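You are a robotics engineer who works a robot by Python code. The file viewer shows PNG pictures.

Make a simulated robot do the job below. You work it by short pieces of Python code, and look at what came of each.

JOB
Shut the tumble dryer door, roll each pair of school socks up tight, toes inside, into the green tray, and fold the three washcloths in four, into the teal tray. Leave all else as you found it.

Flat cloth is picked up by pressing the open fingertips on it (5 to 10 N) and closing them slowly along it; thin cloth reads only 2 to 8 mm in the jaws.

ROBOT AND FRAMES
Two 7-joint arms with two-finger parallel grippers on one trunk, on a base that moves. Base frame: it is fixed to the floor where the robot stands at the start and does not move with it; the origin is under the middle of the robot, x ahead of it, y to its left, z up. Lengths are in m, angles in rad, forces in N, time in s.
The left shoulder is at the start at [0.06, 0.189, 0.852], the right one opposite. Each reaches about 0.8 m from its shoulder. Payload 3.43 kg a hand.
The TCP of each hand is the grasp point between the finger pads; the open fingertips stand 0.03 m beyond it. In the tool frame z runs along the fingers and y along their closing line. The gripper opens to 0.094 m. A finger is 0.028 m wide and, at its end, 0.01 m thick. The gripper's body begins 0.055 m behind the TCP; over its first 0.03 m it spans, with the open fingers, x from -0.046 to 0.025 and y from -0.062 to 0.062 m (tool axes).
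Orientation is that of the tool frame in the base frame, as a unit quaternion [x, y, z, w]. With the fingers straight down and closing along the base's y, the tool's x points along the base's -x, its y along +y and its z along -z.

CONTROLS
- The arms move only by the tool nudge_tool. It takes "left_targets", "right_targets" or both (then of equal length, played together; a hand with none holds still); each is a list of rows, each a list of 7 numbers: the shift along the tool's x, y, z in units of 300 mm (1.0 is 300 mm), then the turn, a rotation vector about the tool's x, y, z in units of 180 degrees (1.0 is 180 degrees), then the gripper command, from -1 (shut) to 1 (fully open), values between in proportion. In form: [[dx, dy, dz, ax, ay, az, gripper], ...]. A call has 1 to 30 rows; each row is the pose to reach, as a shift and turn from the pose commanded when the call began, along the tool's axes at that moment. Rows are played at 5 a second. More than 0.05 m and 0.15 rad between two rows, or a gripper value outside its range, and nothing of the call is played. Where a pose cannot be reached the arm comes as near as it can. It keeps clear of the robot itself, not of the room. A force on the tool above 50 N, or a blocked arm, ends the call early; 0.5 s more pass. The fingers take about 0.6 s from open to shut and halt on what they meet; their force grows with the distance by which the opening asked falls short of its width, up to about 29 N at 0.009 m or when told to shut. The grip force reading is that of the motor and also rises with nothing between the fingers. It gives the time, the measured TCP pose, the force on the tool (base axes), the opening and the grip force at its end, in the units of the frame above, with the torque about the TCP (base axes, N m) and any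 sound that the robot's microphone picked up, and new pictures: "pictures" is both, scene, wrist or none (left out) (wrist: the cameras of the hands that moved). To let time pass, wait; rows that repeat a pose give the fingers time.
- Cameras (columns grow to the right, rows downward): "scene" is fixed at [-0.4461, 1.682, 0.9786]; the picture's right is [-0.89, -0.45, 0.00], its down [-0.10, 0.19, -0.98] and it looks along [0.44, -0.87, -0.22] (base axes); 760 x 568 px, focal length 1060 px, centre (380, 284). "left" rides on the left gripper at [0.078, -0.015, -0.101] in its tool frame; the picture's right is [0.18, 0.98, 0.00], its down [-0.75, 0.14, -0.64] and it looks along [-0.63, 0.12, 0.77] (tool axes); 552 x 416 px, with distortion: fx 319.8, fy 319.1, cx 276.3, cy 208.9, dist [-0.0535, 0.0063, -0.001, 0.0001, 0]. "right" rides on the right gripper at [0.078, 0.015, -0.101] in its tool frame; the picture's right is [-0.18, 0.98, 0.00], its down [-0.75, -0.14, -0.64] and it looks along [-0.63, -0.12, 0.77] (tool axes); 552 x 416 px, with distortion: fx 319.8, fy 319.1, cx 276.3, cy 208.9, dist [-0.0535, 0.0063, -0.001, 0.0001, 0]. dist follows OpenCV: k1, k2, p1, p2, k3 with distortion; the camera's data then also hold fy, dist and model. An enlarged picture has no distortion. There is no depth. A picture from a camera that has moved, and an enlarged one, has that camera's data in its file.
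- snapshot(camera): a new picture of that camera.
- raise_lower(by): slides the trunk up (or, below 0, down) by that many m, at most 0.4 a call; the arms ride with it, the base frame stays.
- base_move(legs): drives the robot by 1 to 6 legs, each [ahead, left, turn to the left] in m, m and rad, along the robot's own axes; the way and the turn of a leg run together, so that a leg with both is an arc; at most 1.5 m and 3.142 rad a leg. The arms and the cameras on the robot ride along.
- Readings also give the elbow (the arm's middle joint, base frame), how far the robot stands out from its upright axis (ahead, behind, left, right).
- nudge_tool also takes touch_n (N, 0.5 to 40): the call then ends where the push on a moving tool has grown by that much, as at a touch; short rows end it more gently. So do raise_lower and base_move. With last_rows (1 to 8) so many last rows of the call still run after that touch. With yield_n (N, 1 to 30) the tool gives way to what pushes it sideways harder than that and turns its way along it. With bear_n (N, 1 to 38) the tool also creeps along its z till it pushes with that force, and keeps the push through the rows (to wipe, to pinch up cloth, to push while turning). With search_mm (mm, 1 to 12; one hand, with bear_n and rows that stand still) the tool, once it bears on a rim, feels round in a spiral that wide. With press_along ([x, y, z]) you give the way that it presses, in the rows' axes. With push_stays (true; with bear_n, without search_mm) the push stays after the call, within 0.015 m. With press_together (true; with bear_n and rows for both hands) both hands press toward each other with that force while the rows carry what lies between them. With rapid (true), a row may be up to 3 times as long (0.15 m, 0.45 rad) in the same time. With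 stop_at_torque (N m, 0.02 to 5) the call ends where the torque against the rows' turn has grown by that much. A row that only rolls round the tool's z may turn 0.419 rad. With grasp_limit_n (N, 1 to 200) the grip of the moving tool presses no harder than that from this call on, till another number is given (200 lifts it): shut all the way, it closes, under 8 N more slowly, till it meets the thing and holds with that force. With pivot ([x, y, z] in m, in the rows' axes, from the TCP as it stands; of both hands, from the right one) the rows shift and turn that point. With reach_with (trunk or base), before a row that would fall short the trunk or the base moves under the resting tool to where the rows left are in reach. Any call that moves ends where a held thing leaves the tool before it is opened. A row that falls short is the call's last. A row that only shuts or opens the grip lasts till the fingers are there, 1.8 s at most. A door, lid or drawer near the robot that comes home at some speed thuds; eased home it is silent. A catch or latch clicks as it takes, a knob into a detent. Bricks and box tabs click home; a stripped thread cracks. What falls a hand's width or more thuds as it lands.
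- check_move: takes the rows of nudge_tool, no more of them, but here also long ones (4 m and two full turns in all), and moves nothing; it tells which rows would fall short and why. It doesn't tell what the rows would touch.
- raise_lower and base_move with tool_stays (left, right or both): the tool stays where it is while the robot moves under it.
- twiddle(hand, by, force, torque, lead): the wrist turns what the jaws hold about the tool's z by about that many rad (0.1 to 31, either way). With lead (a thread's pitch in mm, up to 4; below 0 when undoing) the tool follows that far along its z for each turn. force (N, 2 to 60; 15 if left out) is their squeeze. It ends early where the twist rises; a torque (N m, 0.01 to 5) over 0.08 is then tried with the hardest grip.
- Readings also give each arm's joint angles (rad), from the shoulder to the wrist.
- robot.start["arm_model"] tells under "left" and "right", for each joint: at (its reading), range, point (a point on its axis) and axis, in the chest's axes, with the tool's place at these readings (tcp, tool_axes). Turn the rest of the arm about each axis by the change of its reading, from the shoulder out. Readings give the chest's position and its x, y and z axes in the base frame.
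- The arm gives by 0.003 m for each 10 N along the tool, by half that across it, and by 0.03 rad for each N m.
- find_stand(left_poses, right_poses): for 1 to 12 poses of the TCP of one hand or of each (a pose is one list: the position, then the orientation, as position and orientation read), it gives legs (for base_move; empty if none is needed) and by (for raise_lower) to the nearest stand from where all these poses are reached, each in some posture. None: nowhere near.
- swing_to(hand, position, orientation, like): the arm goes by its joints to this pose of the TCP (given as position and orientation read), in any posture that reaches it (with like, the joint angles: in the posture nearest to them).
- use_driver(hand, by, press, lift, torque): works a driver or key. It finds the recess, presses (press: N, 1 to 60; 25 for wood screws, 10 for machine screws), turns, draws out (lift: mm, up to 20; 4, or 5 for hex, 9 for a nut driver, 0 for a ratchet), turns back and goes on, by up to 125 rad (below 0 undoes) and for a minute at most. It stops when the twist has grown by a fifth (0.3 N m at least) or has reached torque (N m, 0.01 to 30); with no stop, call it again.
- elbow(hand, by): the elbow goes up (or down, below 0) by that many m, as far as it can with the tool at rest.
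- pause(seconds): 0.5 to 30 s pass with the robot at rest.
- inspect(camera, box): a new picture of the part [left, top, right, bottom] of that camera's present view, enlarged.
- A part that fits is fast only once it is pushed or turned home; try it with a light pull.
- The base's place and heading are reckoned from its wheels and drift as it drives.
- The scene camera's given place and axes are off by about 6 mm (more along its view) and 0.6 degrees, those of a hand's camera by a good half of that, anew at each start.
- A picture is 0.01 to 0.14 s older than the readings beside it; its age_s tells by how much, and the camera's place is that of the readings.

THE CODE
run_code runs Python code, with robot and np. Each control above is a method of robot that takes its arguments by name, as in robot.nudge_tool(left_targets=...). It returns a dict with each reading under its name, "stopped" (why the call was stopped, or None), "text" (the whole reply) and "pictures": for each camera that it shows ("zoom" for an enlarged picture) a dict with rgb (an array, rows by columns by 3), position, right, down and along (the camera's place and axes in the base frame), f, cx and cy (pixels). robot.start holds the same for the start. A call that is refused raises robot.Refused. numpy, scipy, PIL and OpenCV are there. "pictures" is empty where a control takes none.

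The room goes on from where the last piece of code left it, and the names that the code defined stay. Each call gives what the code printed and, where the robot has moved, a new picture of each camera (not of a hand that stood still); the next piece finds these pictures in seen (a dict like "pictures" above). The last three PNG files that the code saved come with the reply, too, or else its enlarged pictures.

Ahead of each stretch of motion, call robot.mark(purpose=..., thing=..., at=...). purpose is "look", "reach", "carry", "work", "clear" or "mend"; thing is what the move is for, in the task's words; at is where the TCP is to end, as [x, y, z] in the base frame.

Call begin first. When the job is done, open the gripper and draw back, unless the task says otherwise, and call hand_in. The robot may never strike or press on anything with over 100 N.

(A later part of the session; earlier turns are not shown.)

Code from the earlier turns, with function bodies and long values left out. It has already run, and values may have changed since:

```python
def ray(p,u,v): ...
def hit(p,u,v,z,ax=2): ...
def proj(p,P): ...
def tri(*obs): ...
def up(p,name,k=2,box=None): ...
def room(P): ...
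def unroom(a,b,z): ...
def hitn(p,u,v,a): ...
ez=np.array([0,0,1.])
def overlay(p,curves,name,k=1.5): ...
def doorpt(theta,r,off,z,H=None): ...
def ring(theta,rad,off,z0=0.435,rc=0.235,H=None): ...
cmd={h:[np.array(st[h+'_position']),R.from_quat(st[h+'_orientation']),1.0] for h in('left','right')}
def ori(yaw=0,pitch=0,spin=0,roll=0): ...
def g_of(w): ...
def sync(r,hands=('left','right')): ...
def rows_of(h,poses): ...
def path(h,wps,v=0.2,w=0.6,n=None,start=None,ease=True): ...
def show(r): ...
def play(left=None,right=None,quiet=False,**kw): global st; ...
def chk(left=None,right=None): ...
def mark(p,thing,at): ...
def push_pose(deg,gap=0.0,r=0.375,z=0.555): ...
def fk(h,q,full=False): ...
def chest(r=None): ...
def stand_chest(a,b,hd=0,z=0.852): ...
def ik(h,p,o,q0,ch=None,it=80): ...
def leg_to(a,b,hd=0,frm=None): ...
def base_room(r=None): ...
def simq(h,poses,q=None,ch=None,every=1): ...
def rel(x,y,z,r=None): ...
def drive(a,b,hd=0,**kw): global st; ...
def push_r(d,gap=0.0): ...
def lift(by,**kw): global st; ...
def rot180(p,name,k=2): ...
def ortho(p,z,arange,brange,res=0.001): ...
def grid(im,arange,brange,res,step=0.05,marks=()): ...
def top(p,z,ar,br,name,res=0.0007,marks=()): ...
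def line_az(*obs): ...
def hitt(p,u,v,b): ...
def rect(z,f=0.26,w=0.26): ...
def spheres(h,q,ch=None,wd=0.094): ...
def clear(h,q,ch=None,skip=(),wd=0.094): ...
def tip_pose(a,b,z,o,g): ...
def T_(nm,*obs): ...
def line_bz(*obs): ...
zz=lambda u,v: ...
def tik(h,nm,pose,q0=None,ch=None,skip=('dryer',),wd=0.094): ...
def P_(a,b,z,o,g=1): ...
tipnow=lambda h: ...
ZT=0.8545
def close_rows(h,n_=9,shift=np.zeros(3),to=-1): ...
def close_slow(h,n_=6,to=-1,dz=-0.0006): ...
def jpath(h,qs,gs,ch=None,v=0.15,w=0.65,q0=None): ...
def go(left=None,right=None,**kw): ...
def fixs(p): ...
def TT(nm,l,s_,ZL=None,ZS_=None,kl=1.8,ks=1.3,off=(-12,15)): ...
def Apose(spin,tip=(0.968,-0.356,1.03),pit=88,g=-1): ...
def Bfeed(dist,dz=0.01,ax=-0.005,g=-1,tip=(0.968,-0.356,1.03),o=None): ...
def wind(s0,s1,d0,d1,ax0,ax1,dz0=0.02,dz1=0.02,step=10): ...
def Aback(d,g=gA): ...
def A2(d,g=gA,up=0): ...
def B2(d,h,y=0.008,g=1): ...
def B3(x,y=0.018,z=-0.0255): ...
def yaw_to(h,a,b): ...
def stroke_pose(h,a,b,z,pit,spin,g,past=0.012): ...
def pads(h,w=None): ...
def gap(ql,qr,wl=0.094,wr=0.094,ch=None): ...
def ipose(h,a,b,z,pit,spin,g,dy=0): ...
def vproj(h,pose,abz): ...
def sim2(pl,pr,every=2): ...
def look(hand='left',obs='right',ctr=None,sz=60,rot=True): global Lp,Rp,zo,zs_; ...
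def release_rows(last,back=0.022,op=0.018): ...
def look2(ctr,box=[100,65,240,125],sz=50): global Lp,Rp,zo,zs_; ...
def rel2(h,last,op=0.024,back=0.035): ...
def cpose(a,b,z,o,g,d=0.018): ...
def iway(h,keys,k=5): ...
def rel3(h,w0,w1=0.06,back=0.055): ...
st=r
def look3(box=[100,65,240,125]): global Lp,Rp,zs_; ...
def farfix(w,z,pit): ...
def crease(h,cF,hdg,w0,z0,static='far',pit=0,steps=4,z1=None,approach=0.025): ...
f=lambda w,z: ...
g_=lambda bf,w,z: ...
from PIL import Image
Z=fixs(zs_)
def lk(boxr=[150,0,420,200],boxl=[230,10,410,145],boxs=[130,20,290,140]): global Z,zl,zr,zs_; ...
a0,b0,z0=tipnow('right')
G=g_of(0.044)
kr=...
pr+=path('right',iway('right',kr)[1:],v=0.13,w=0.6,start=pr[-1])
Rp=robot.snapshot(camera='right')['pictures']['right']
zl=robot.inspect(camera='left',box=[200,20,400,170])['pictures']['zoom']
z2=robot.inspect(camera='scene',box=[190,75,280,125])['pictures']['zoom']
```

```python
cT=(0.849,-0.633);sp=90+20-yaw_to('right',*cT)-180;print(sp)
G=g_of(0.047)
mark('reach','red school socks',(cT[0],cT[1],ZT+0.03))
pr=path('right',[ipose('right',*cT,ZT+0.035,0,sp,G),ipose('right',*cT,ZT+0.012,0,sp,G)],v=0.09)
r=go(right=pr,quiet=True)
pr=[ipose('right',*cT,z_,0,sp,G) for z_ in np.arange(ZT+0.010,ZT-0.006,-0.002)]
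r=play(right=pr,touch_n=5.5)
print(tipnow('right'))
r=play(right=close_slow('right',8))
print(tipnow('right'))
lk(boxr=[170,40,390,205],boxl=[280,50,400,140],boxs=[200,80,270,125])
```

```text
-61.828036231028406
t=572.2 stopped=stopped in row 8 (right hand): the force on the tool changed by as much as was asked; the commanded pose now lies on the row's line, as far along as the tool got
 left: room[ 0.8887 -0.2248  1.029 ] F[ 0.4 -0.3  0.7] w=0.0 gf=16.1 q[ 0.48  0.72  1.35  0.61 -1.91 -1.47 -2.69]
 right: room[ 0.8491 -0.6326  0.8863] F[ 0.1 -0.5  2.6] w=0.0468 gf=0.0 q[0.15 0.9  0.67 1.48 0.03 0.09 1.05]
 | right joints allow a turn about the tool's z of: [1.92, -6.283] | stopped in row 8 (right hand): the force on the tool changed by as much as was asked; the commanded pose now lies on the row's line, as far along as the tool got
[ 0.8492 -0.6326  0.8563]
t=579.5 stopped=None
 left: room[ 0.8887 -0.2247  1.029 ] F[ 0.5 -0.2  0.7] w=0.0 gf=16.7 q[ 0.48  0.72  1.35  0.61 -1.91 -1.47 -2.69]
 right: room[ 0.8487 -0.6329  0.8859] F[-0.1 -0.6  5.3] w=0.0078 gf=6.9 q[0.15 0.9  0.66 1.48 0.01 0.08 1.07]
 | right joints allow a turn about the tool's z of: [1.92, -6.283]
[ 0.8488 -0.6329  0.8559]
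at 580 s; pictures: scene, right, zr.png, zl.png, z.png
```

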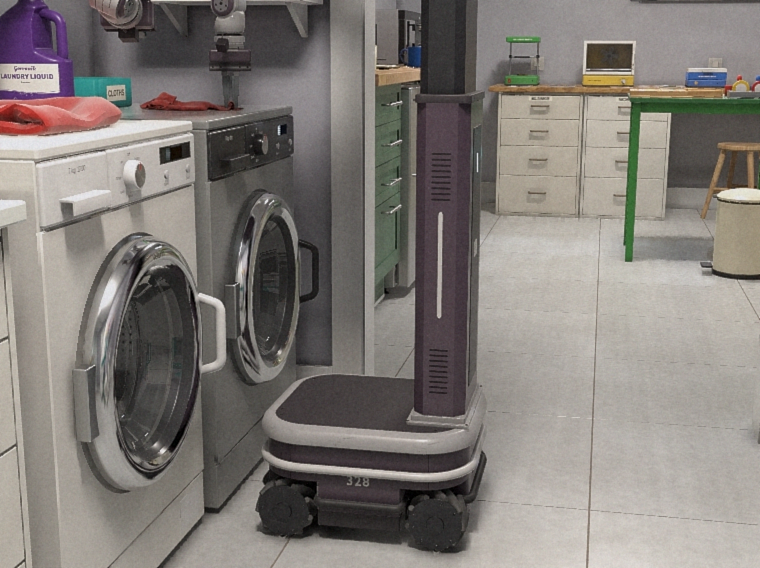

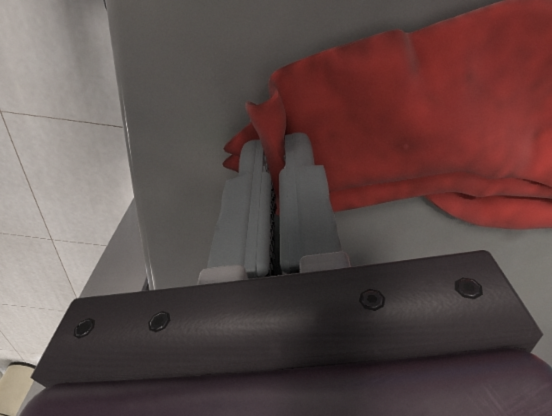

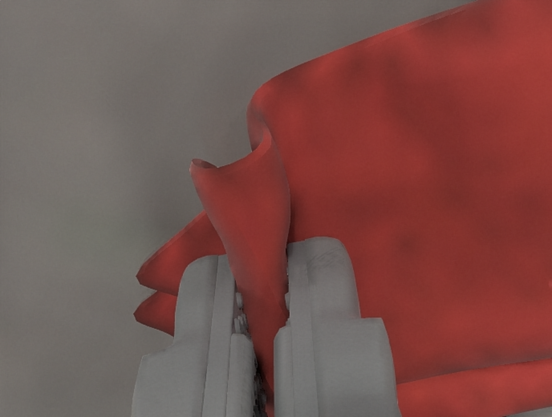

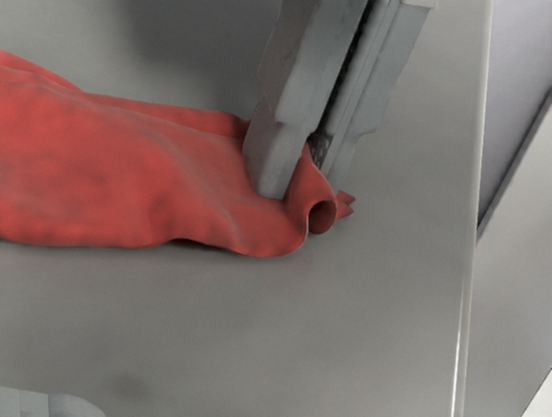

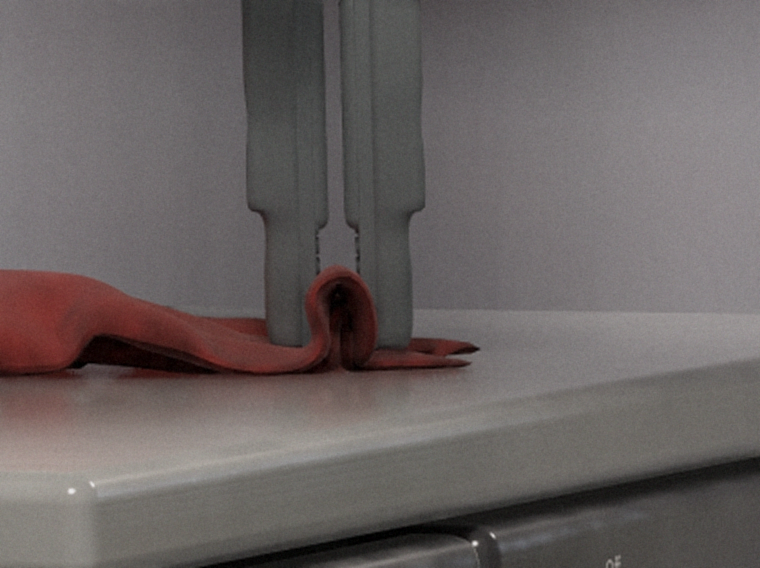

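```python
r=robot.pause(seconds=0.5);show(r)
a0,b0,z0=tipnow('right')
kr=[(a0,b0,z0,0,sp,-1,0),(0.855,-0.628,0.92,0,sp,-1,0),(0.85,-0.615,1.02,0,-70,-1,0),(0.81,-0.605,1.11,2,-80,-1,0),(0.755,-0.60,1.13,5,-85,-1,0)]
pr=path('right',iway('right',kr)[1:],v=0.12,w=0.6)
print(len(pr));sim2([tuple(cmd['left'])]*len(pr),pr,3)
```

```text
t=580.1 stopped=None
 left: room[ 0.8887 -0.2247  1.029 ] F[ 0.5 -0.2  0.8] w=0.0 gf=16.2 q[ 0.48  0.72  1.35  0.61 -1.91 -1.47 -2.69]
 right: room[ 0.8487 -0.6328  0.8859] F[-0.1 -0.8  5.3] w=0.0078 gf=6.7 q[0.15 0.9  0.66 1.48 0.01 0.08 1.07]
16
0 [ 0.47  0.74  1.33  0.6  -1.92 -1.47 -2.69] 0.0 [0.14 0.87 0.65 1.5  0.   0.11 1.07] 0.0 (0.258, 'up1', 'up1') {} {}
3 [ 0.47  0.74  1.33  0.6  -1.92 -1.47 -2.69] 0.0 [0.13 0.71 0.63 1.61 0.   0.18 1.07] 0.0 (0.258, 'up1', 'up1') {} {}
6 [ 0.47  0.74  1.33  0.6  -1.92 -1.47 -2.69] 0.0 [0.11 0.5  0.59 1.75 0.   0.3  1.17] 0.0 (0.258, 'up1', 'up1') {} {}
9 [ 0.47  0.74  1.33  0.6  -1.92 -1.47 -2.69] 0.0 [0.08 0.27 0.53 1.9  0.   0.43 1.3 ] 0.0 (0.258, 'up1', 'up1') {} {}
12 [ 0.47  0.74  1.33  0.6  -1.92 -1.47 -2.69] 0.0 [0.07 0.04 0.5  2.09 0.   0.47 1.42] 0.0 (0.258, 'up1', 'up1') {} {}
15 [ 0.47  0.74  1.33  0.6  -1.92 -1.47 -2.69] 0.0 [ 0.07 -0.14  0.52  2.27  0.    0.4   1.48] 0.0 (0.258, 'up1', 'up1') {} {}
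at 580 s; pictures: scene
```

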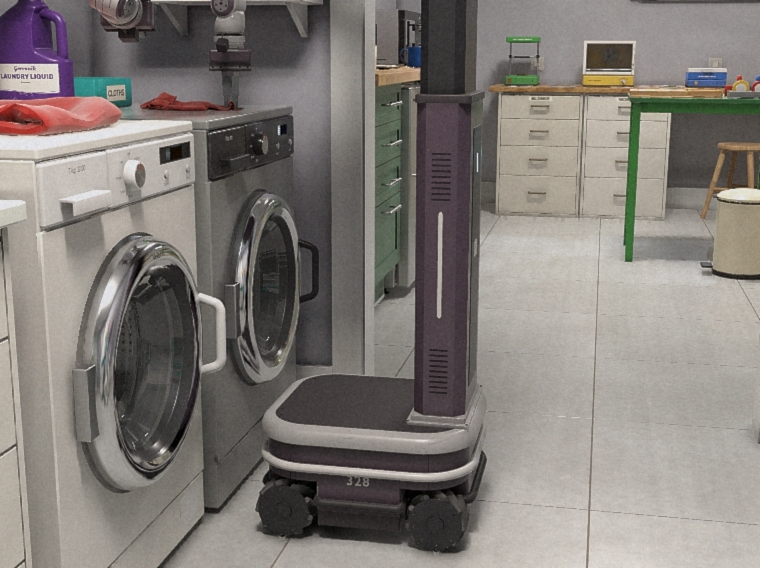

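```python
print(cmd['right'][2]);print(st['text'][:900])
p_,o_,_=cmd['right']
r=play(right=[(p_+ez*0.001,o_,-1)])
print(r['text'][:900])
```

```text
-1.0
time: 579.5
left_position: [0.9165, 0.017, 1.029]
left_orientation: [0.676, -0.407, 0.525, 0.32]
left_force: [0.5, -0.2, 0.7]
left_wrist_torque: [0.09, 0.06, -0.06]
left_width: 0.0
left_grip_force: 16.7
left_joint angles: [0.476, 0.723, 1.347, 0.609, -1.913, -1.466, -2.688]
left_elbow: [0.711, 0.0891, 1.307]
right_position: [0.9853, -0.3874, 0.8859]
right_orientation: [0.46, 0.888, 0.001, 0.001]
right_force: [-0.1, -0.6, 5.3]
right_wrist_torque: [0.04, -0.03, 0.0]
right_width: 0.0078
right_grip_force: 6.9
right_joint angles: [0.148, 0.902, 0.665, 1.485, 0.007, 0.084, 1.07]
right_elbow: [0.925, -0.3949, 1.3583]
right joints allow a turn about the tool's z of: [1.92, -6.283]
trunk travel left (down, up): [-0.866, 0.124]
robot x, y, heading: [0.5353, -0.2633, 0.266]
stands out: [0.48, 0.25, 0.41, 0.28]
chest position: [0.5373, -0.2619, 1.2937]
chest axes: [[0.9643, 0.2648, -0.0016], [-0.264
t=580.5 stopped=None
 left: room[ 0.8888 -0.2247  1.029 ] F[ 0.5 -0.2  0.8] w=0.0 gf=16.6 q[ 0.48  0.72  1.35  0.61 -1.91 -1.47 -2.69]
 right: room[ 0.8487 -0.6328  0.8862] F[-0.1 -0.5  3.5] w=0.0078 gf=7.3 q[0.15 0.9  0.66 1.49 0.01 0.08 1.07]
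 | right joints allow a turn about the tool's z of: [1.92, -6.283]
time: 580.5
left_position: [0.9166, 0.017, 1.029]
left_orientation: [0.676, -0.406, 0.525, 0.32]
left_force: [0.5, -0.2, 0.8]
left_wrist_torque: [0.1, 0.06, -0.06]
left_width: 0.0
left_grip_force: 16.6
left_joint angles: [0.476, 0.723, 1.347, 0.609, -1.913, -1.466, -2.688]
left_elbow: [0.711, 0.0891, 1.307]
right_position: [0.9853, -0.3873, 0.8862]
right_orientation: [0.46, 0.888, 0.001, 0.001]
right_force: [-0.1, -0.5, 3.5]
right_wrist_torque: [0.03, -0.04, 0.01]
right_width: 0.0078
right_grip_force: 7.3
right_joint angles: [0.148, 0.902, 0.665, 1.487, 0.007, 0.084, 1.07]
right_elbow: [0.925, -0.3949, 1.3583]
right joints allow a turn about the tool's z of: [1.92, -6.283]
trunk travel left (down, up): [-0.866, 0.124]
robot x, y, heading: [0.5353, -0.2633, 0.266]
stands out: [0.48, 0.25, 0.41, 0.28]
chest position: [0.5374, -0.2619, 1.2936]
chest axes: [[0.9643, 0.2648, -0.0017], [-0.264
at 580 s; pictures: scene
```

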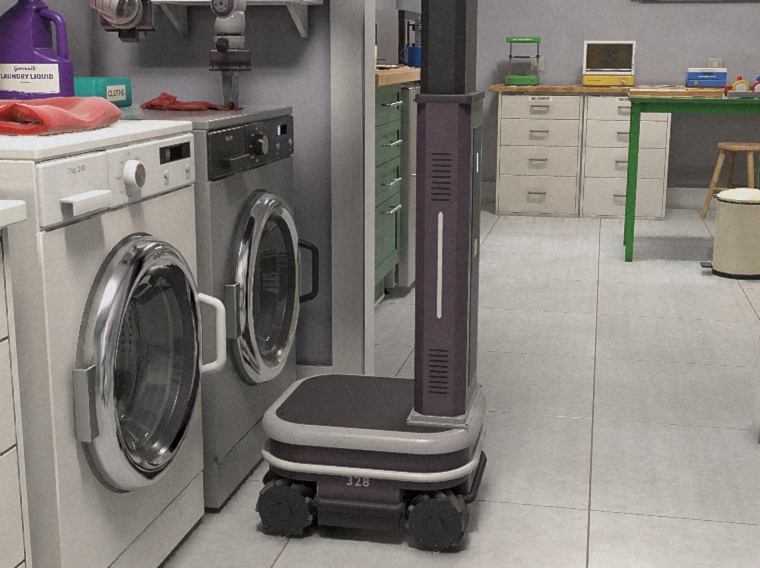

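```python
p_,o_,_=cmd['right']
r=play(right=[(p_,o_,-1)],grasp_limit_n=25)
```

```text
t=581.1 stopped=None
 left: room[ 0.8888 -0.2247  1.029 ] F[ 0.5 -0.2  0.8] w=0.0 gf=16.8 q[ 0.48  0.72  1.35  0.61 -1.91 -1.47 -2.69]
 right: room[ 0.8489 -0.6328  0.8862] F[ 0.1 -0.4  3.2] w=0.0063 gf=26.8 q[0.15 0.9  0.66 1.49 0.   0.08 1.08]
 | right joints allow a turn about the tool's z of: [1.92, -6.283]
at 581 s; pictures: scene
```

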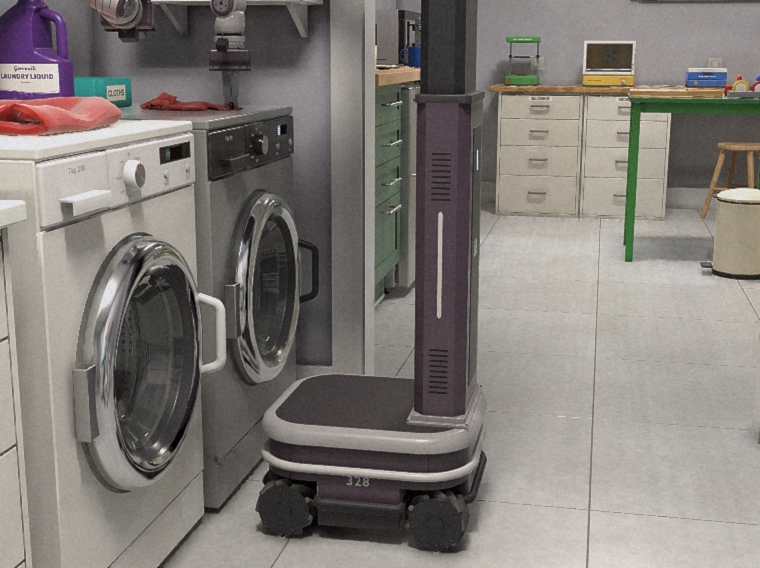

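```python
a0,b0,z0=tipnow('right')
kr=[(a0,b0,z0,0,sp,-1,0),(0.86,-0.628,0.92,0,sp,-1,0),(0.86,-0.615,1.02,0,-70,-1,0),(0.835,-0.607,1.10,1,-78,-1,0),(0.81,-0.603,1.125,2,-80,-1,0)]
pr=path('right',iway('right',kr)[1:],v=0.11,w=0.6)
mark('work','red school socks',(0.81,-0.603,1.155))
r=go(right=pr)
lk(boxr=[150,0,420,200],boxl=[250,0,450,150],boxs=[150,0,320,130])
```

```text
t=584.8 stopped=None
 left: room[ 0.8886 -0.2246  1.0291] F[ 0.6 -0.2  1.2] w=0.0 gf=16.5 q[ 0.48  0.72  1.35  0.61 -1.91 -1.47 -2.69]
 right: room[ 0.8096 -0.6023  1.154 ] F[ 0.  -0.1 -0.2] w=0.0063 gf=26.7 q[ 0.06  0.06  0.48  2.04 -0.01  0.52  1.4 ]
 | right joints allow a turn about the tool's z of: [1.571, -4.363]
at 586 s; pictures: scene, right, zr.png, zl.png, z.png
```

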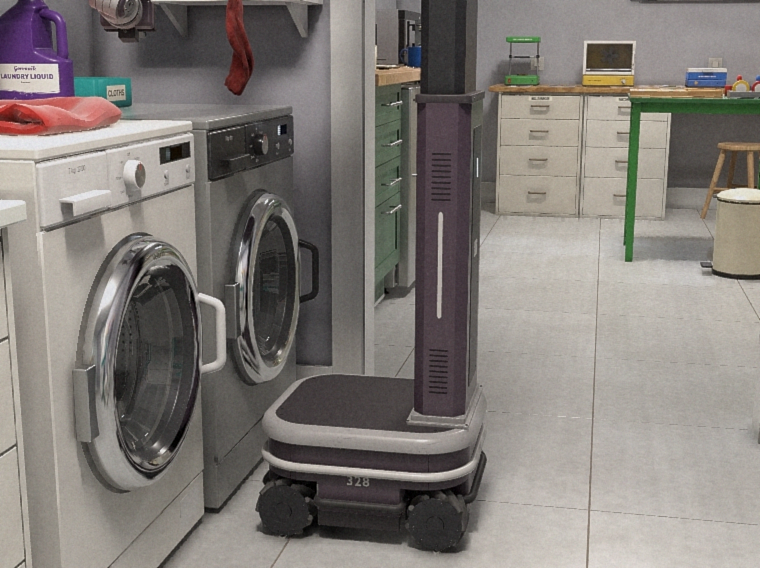

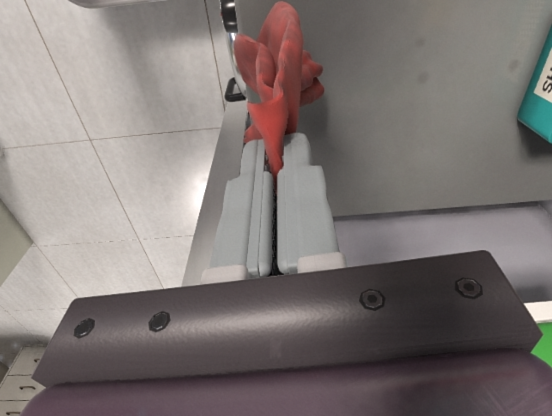

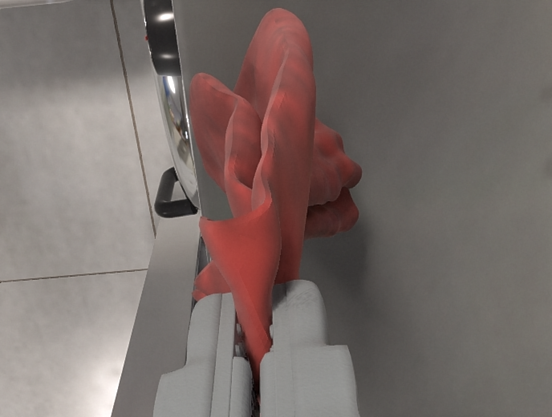

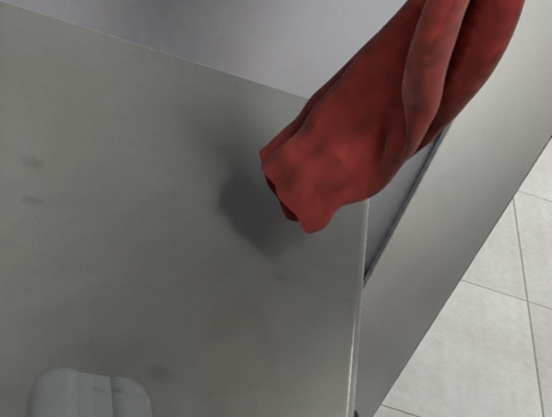

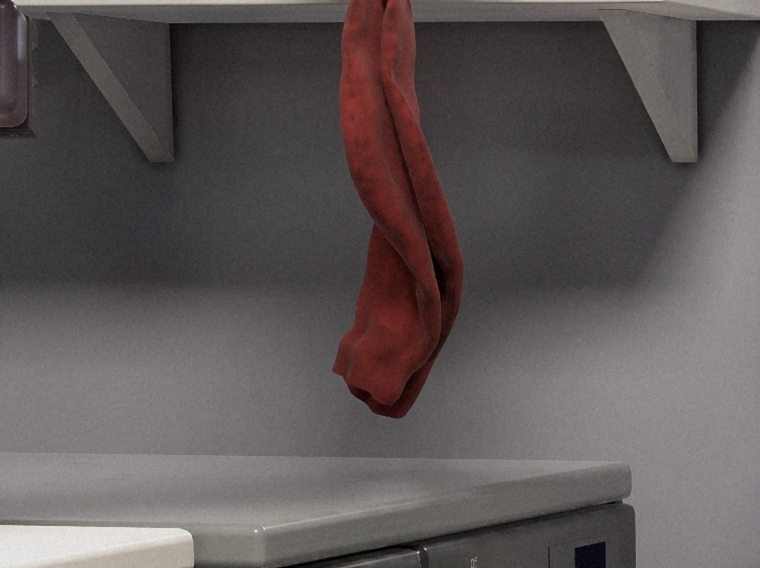

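```python
T_('c1',(Z,333,372),(zl,260,152))
T_('c2',(Z,400,418),(zl,312,232))
T_('c2b',(Z,392,405),(zl,312,232))
a0,b0,z0=tipnow('right')
kr=[(a0,b0,z0,2,-80,-1,0),(0.765,-0.598,1.125,2,-88,-1,0),(0.738,-0.594,1.095,2,-94,-1,0),(0.742,-0.594,1.05,5,-95,-1,0),(0.80,-0.596,1.01,18,-90,-1,0),(0.90,-0.60,0.965,34,-86,-1,0),(0.985,-0.606,0.925,45,-82,-1,0)]
pr=path('right',iway('right',kr)[1:],v=0.11,w=0.6)
print(len(pr));sim2([tuple(cmd['left'])]*len(pr),pr,2)
```

```text
c1 [ 0.8629 -0.6295  0.9104] [0.0023 0.0023]
c2 [ 0.8203 -0.6106  0.887 ] [0.0028 0.0028]
c2b [ 0.8213 -0.5995  0.8935] [0.0036 0.0036]
21
0 [ 0.47  0.74  1.33  0.6  -1.92 -1.47 -2.68] 0.0 [0.07 0.03 0.49 2.08 0.   0.51 1.43] 0.0 (0.258, 'up1', 'up1') {} {}
2 [ 0.47  0.74  1.33  0.6  -1.92 -1.47 -2.68] 0.0 [ 0.06 -0.06  0.51  2.18  0.    0.47  1.52] 0.0 (0.258, 'up1', 'up1') {} {}
4 [ 0.47  0.74  1.33  0.6  -1.92 -1.47 -2.68] 0.0 [ 0.05 -0.09  0.57  2.27  0.    0.37  1.61] 0.0 (0.258, 'up1', 'up1') {} {}
6 [ 0.47  0.74  1.33  0.6  -1.92 -1.47 -2.68] 0.0 [ 0.05 -0.02  0.67  2.25  0.    0.18  1.65] 0.0 (0.258, 'up1', 'up1') {} {}
8 [ 0.47  0.74  1.33  0.6  -1.92 -1.47 -2.68] 0.0 [ 0.05  0.07  0.8   2.18 -0.01 -0.1   1.63] 0.0 (0.258, 'up1', 'up1') {} {}
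10 [ 0.47  0.74  1.33  0.6  -1.92 -1.47 -2.68] 0.0 [ 0.05  0.18  0.89  2.06 -0.   -0.33  1.56] 0.0 (0.258, 'up1', 'up1') {} {}
12 [ 0.47  0.74  1.33  0.6  -1.92 -1.47 -2.68] 0.0 [ 0.05  0.3   0.95  1.91 -0.   -0.49  1.53] 0.0 (0.248, 'fing', 'cam') {} {}
14 [ 0.47  0.74  1.33  0.6  -1.92 -1.47 -2.68] 0.0 [ 0.05  0.42  0.98  1.75 -0.   -0.59  1.5 ] 0.0 (0.24, 'fing', 'cam') {} {}
16 [ 0.47  0.74  1.33  0.6  -1.92 -1.47 -2.68] 0.0 [ 0.05  0.54  0.98  1.62 -0.   -0.66  1.48] 0.0 (0.238, 'fing', 'cam') {} {}
18 [ 0.47  0.74  1.33  0.6  -1.92 -1.47 -2.68] 0.0 [ 0.05  0.64  0.97  1.5  -0.   -0.7   1.45] 0.0 (0.24, 'fing', 'cam') {} {}
20 [ 0.47  0.74  1.33  0.6  -1.92 -1.47 -2.68] 0.0 [ 0.05  0.74  0.95  1.4  -0.   -0.72  1.43] 0.0 (0.244, 'fing', 'cam') {} {}
at 586 s; pictures: none, as the robot has not moved
```

```python
kr=[(a0,b0,z0,2,-80,-1,0),(0.765,-0.596,1.125,2,-102,-1,0),(0.738,-0.59,1.095,2,-118,-1,0),(0.742,-0.59,1.05,5,-116,-1,0),(0.80,-0.594,1.01,18,-100,-1,0),(0.90,-0.60,0.965,34,-87,-1,0),(0.985,-0.606,0.925,45,-82,-1,0)]
pr=path('right',iway('right',kr)[1:],v=0.10,w=0.5)
mark('work','red school socks',(0.965,-0.606,0.946))
r=go(right=pr)
lk(boxr=[0,0,552,416],boxl=[180,0,420,180],boxs=[130,50,290,135])
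```

```text
t=591.6 stopped=None
 left: room[ 0.8889 -0.2246  1.0289] F[ 0.5 -0.2  0.9] w=0.0 gf=16.1 q[ 0.48  0.72  1.35  0.61 -1.91 -1.46 -2.69]
 right: room[ 0.9633 -0.605   0.9443] F[-1.9 -0.4 -0.3] w=0.006 gf=25.9 q[ 0.05  0.74  0.94  1.41  0.01 -0.73  1.43]
 | right joints allow a turn about the tool's z of: [1.571, -4.363]
at 592 s; pictures: scene, right, zr.png, zl.png, z.png
```

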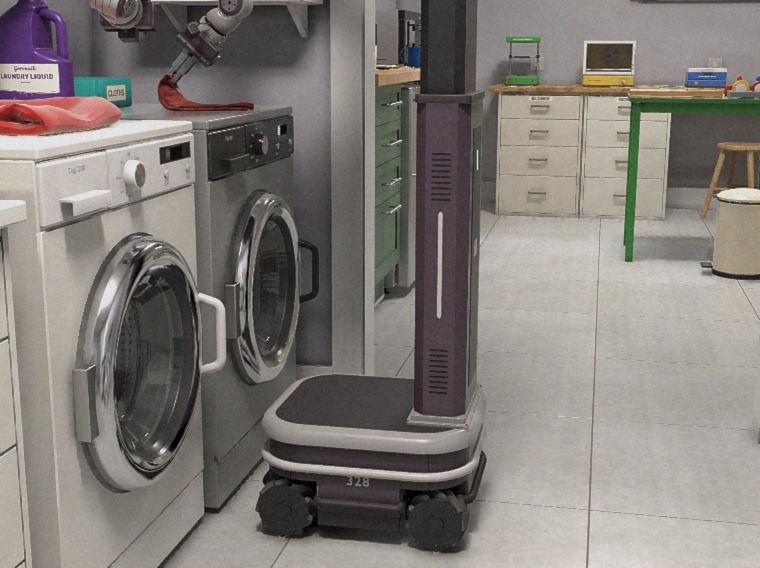

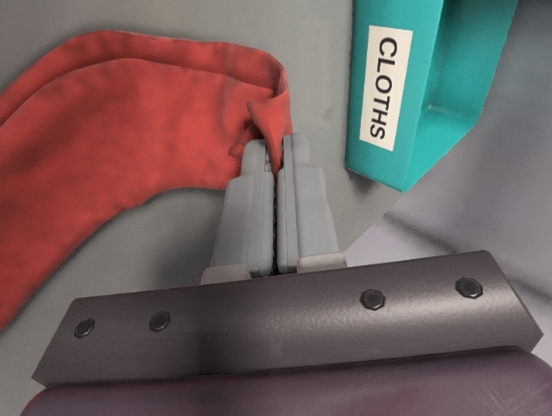

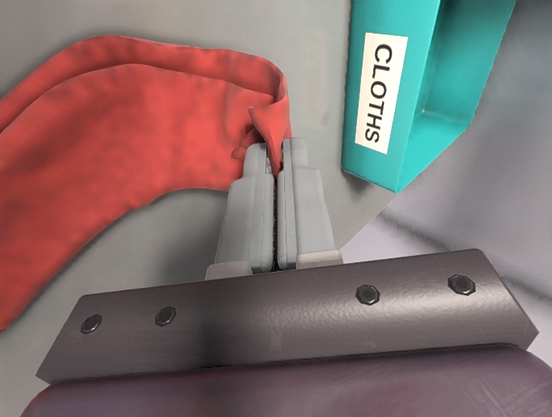

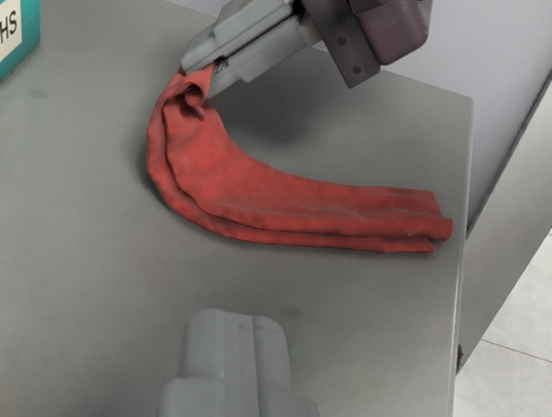

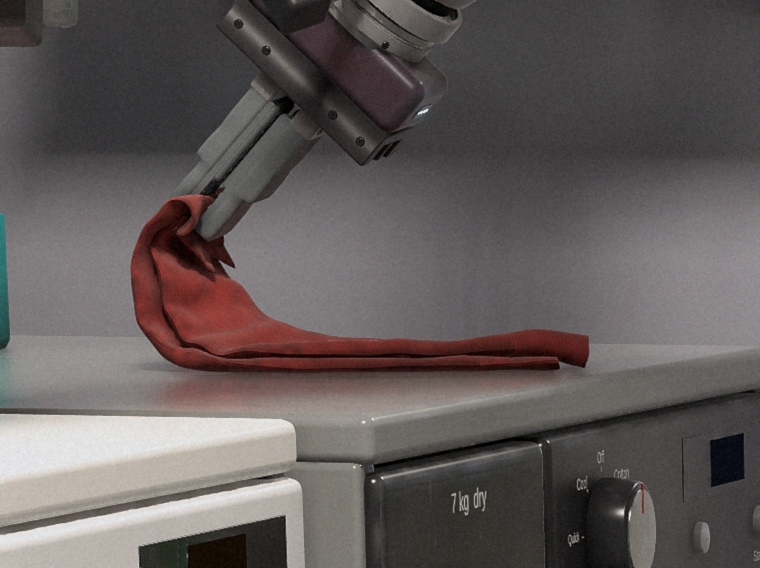

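```python
Rp=robot.snapshot(camera='right')['pictures']['right'];Lp=robot.snapshot(camera='left')['pictures']['left']
top(Rp,ZT+0.005,(0.76,1.08),(-0.72,-0.48),'tr.png',0.0004)
top(Lp,ZT+0.005,(0.76,1.08),(-0.72,-0.48),'tl.png',0.0004)
print(tipnow('right'))
```

```text
[ 0.9843 -0.606   0.9229]
at 592 s; pictures: tr.png, tl.png
```

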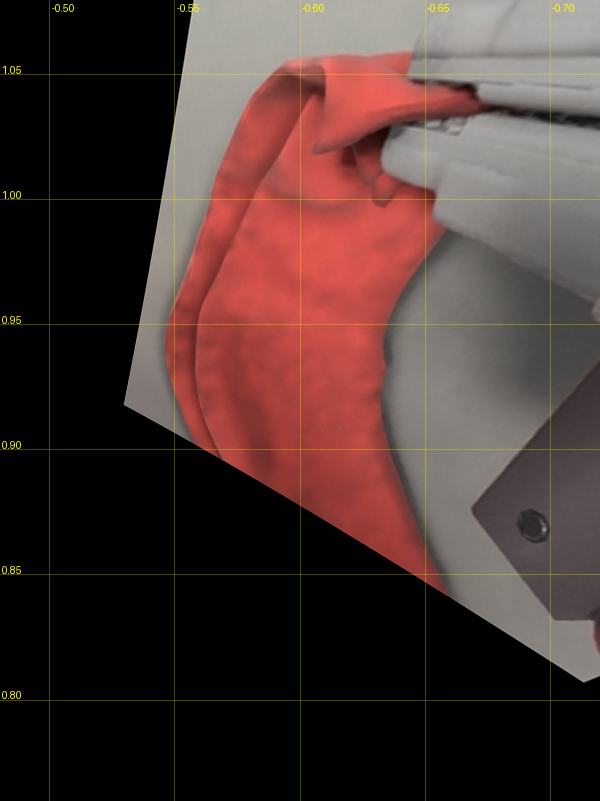

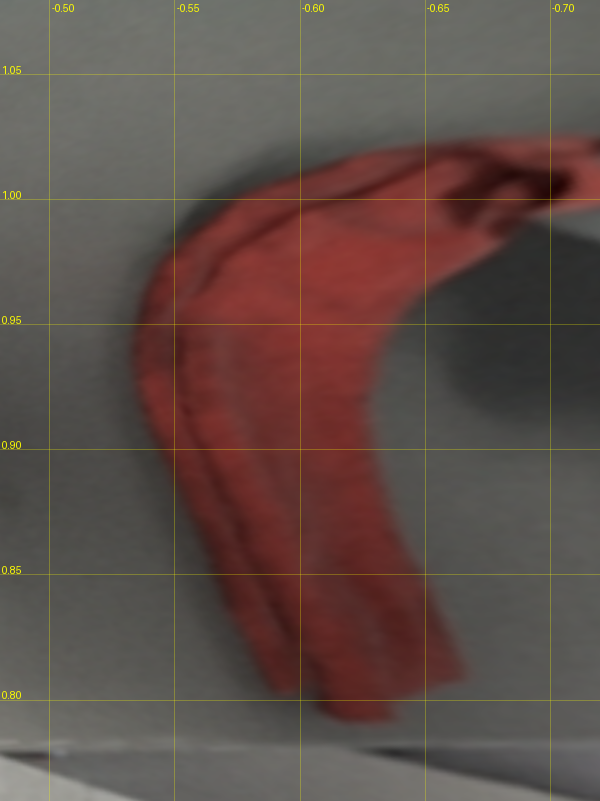

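```python
a0,b0,z0=tipnow('right')
kr=[(a0,b0,z0,45,-82,-1,0),(1.003,-0.607,0.902,52,-88,-1,-7),(1.003,-0.605,0.886,56,-90,-1,-10)]
pr=path('right',iway('right',kr)[1:],v=0.05,w=0.4)
mark('work','red school socks',(0.956,-0.595,0.892))
r=go(right=pr)
lk(boxr=[130,0,400,200],boxl=[190,30,330,135],boxs=[130,70,210,125])
```

```text
t=593.6 stopped=None
 left: room[ 0.8889 -0.2245  1.0289] F[ 0.5 -0.1  0.9] w=0.0 gf=16.5 q[ 0.48  0.72  1.35  0.61 -1.91 -1.46 -2.69]
 right: room[ 0.978  -0.5996  0.9009] F[-2.3 -0.5 -0.5] w=0.006 gf=25.5 q[-0.06  1.    0.96  1.18  0.28 -0.97  1.57]
 | right joints allow a turn about the tool's z of: [1.396, -4.538]
at 594 s; pictures: scene, right, zr.png, zl.png, z.png
```

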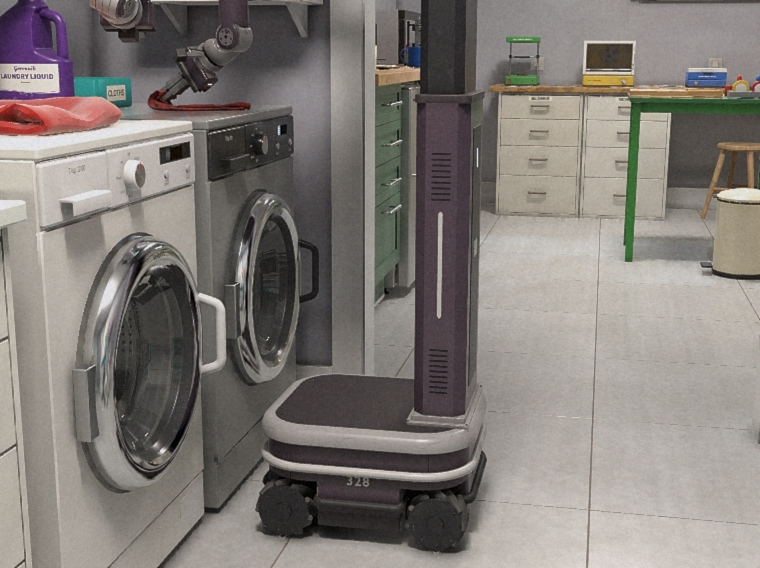

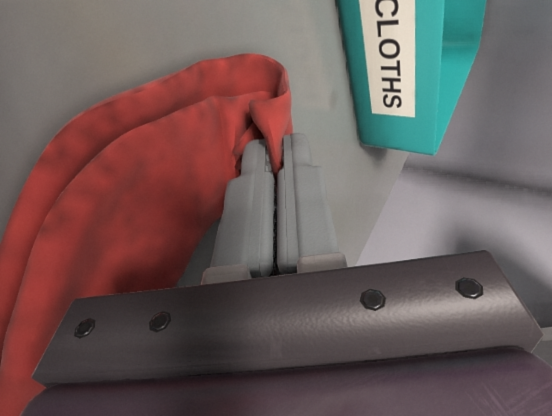

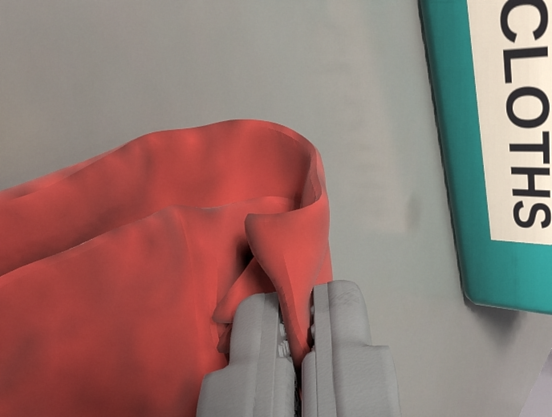

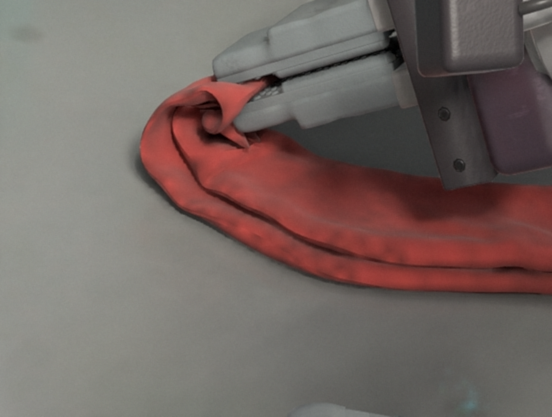

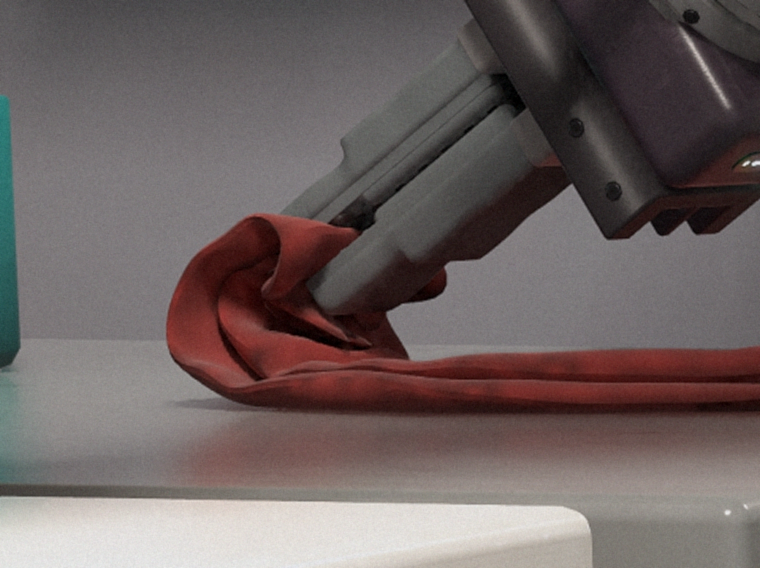

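```python
a0,b0,z0=tipnow('right');print(a0,b0,z0)
kr=[(1.003,-0.605,0.886,56,-90,-1,-10),(0.99,-0.602,0.885,58,-90,-1,-10),(0.972,-0.598,0.884,59,-90,-1,-9)]
pr=path('right',iway('right',kr)[1:],v=0.03,w=0.4)
r=go(right=pr)
lk(boxr=[130,0,400,200],boxl=[200,30,340,135],boxs=[135,70,215,125])
```

```text
1.0022341206824186 -0.6049641816415933 0.8840108007513949
t=595.3 stopped=None
 left: room[ 0.8888 -0.2245  1.0289] F[ 0.5 -0.3  0.9] w=0.0 gf=16.5 q[ 0.48  0.72  1.35  0.61 -1.91 -1.47 -2.69]
 right: room[ 0.9459 -0.593   0.8985] F[-1.8 -0.4 -0.7] w=0.006 gf=25.8 q[-0.08  1.    1.04  1.21  0.26 -1.13  1.6 ]
 | right joints allow a turn about the tool's z of: [1.396, -4.538]
at 595 s; pictures: scene, right, zr.png, zl.png, z.png
```

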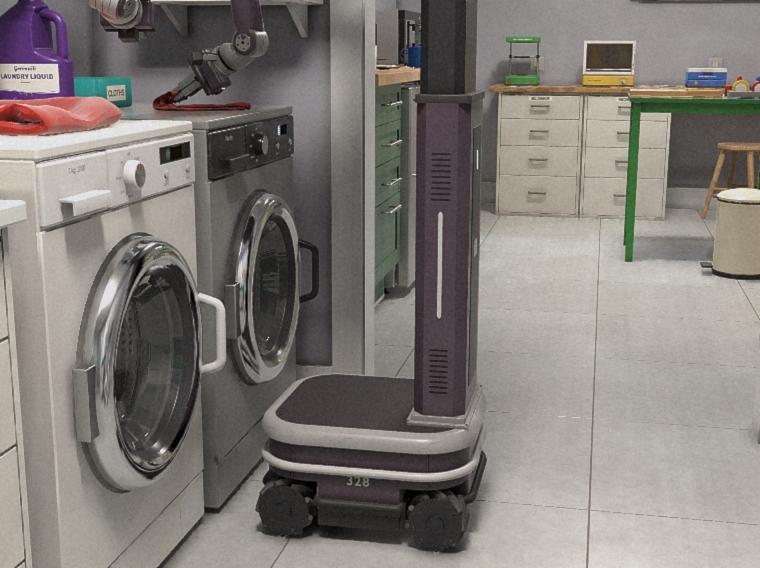

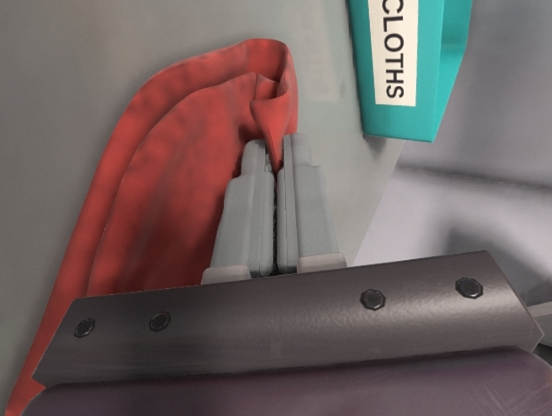

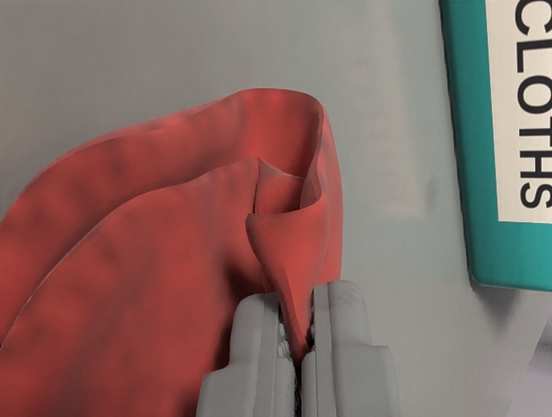

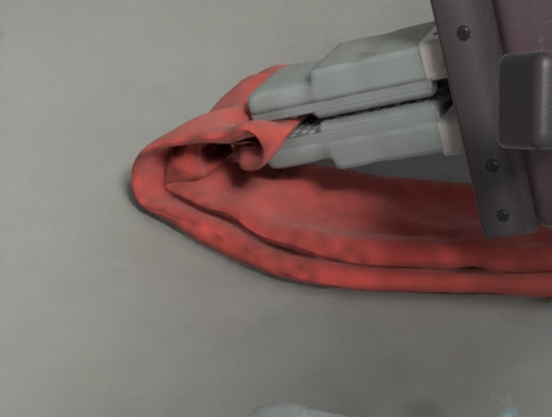

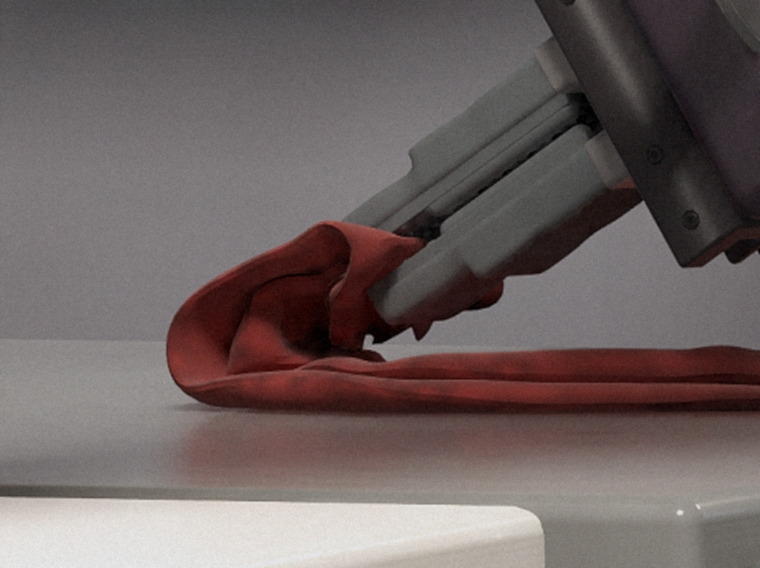

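```python
kr=[(0.972,-0.598,0.884,59,-90,-1,-9),(0.970,-0.598,0.879,60,-90,-1,-9),(0.963,-0.596,0.8745,61,-90,-1,-9)]
pr=path('right',iway('right',kr)[1:],v=0.02,w=0.4)
r=go(right=pr)
lk(boxr=[130,0,400,200],boxl=[200,30,340,135],boxs=[135,70,215,125])
```

```text
t=596.6 stopped=None
 left: room[ 0.8888 -0.2245  1.0289] F[ 0.5 -0.3  1. ] w=0.0 gf=16.4 q[ 0.48  0.72  1.35  0.61 -1.91 -1.47 -2.69]
 right: room[ 0.9368 -0.5907  0.8878] F[-2.  -0.8 -0.4] w=0.006 gf=25.6 q[-0.1   1.05  1.06  1.18  0.27 -1.19  1.61]
 | right joints allow a turn about the tool's z of: [1.396, -4.538]
at 597 s; pictures: scene, right, zr.png, zl.png, z.png
```

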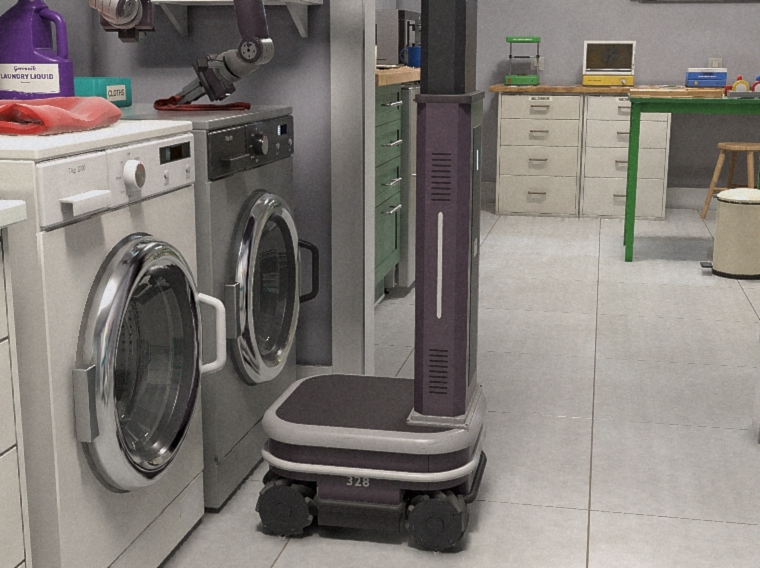

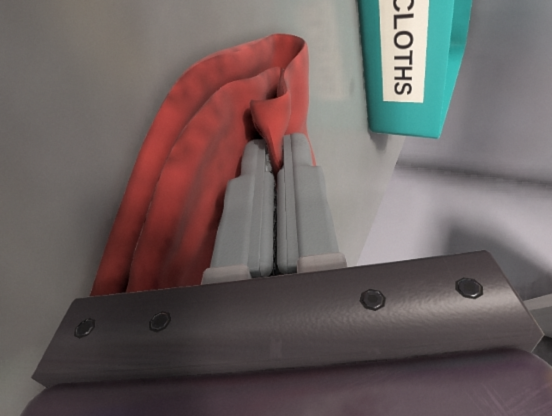

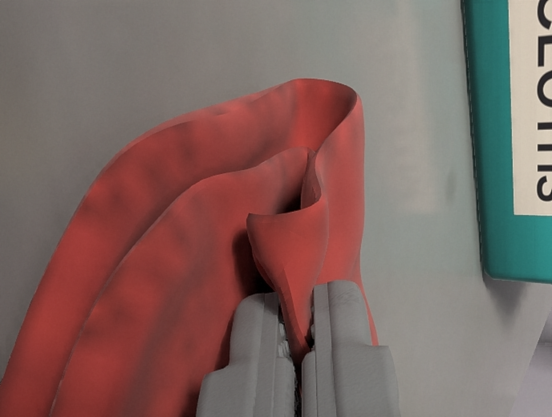

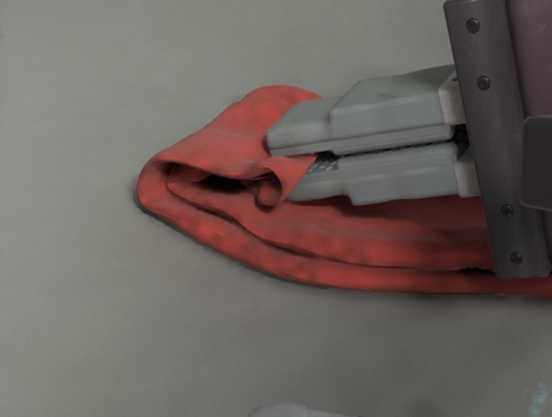

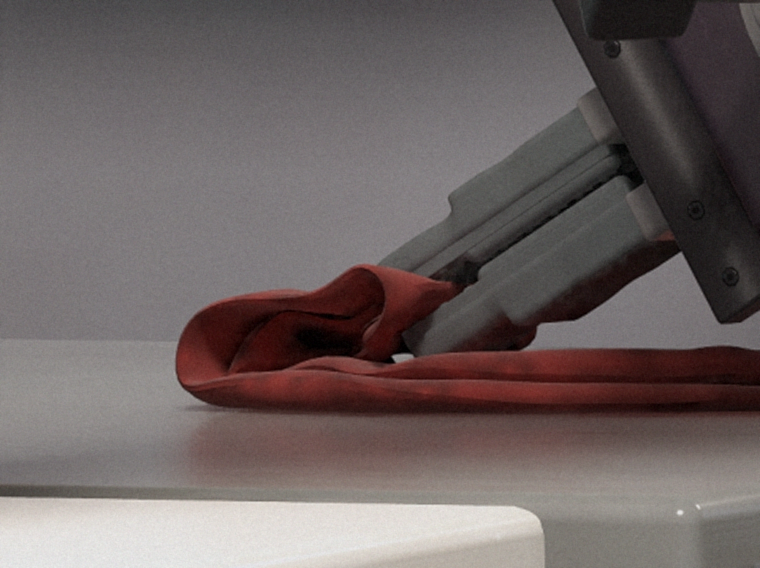

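```python
p_,o_,_=cmd['right'];yv=o_.apply([0,1,0]);yv*=np.sign(yv[2]);zv=o_.apply([0,0,1]);hv=zv*[1,1,0];hv/=np.linalg.norm(hv)
pr=[(p_+yv*0.004,o_,g_of(0.016)),(p_+yv*0.008,o_,g_of(0.023)),(p_+yv*0.012,o_,g_of(0.030))]
mark('clear','red school socks',(0.90,-0.585,0.93))
r=play(right=pr,grasp_limit_n=200)
lk(boxr=[130,0,400,200],boxl=[200,30,340,135],boxs=[135,70,215,125])
```

```text
t=597.6 stopped=None
 left: room[ 0.8889 -0.2245  1.0289] F[ 0.5 -0.3  1. ] w=0.0 gf=16.0 q[ 0.48  0.72  1.35  0.61 -1.91 -1.47 -2.69]
 right: room[ 0.9425 -0.5918  0.8978] F[-2.3 -0.2 -0.5] w=0.03 gf=0.0 q[-0.09  1.01  1.06  1.2   0.26 -1.18  1.61]
 | right joints allow a turn about the tool's z of: [1.396, -4.538]
at 598 s; pictures: scene, right, zr.png, zl.png, z.png
```

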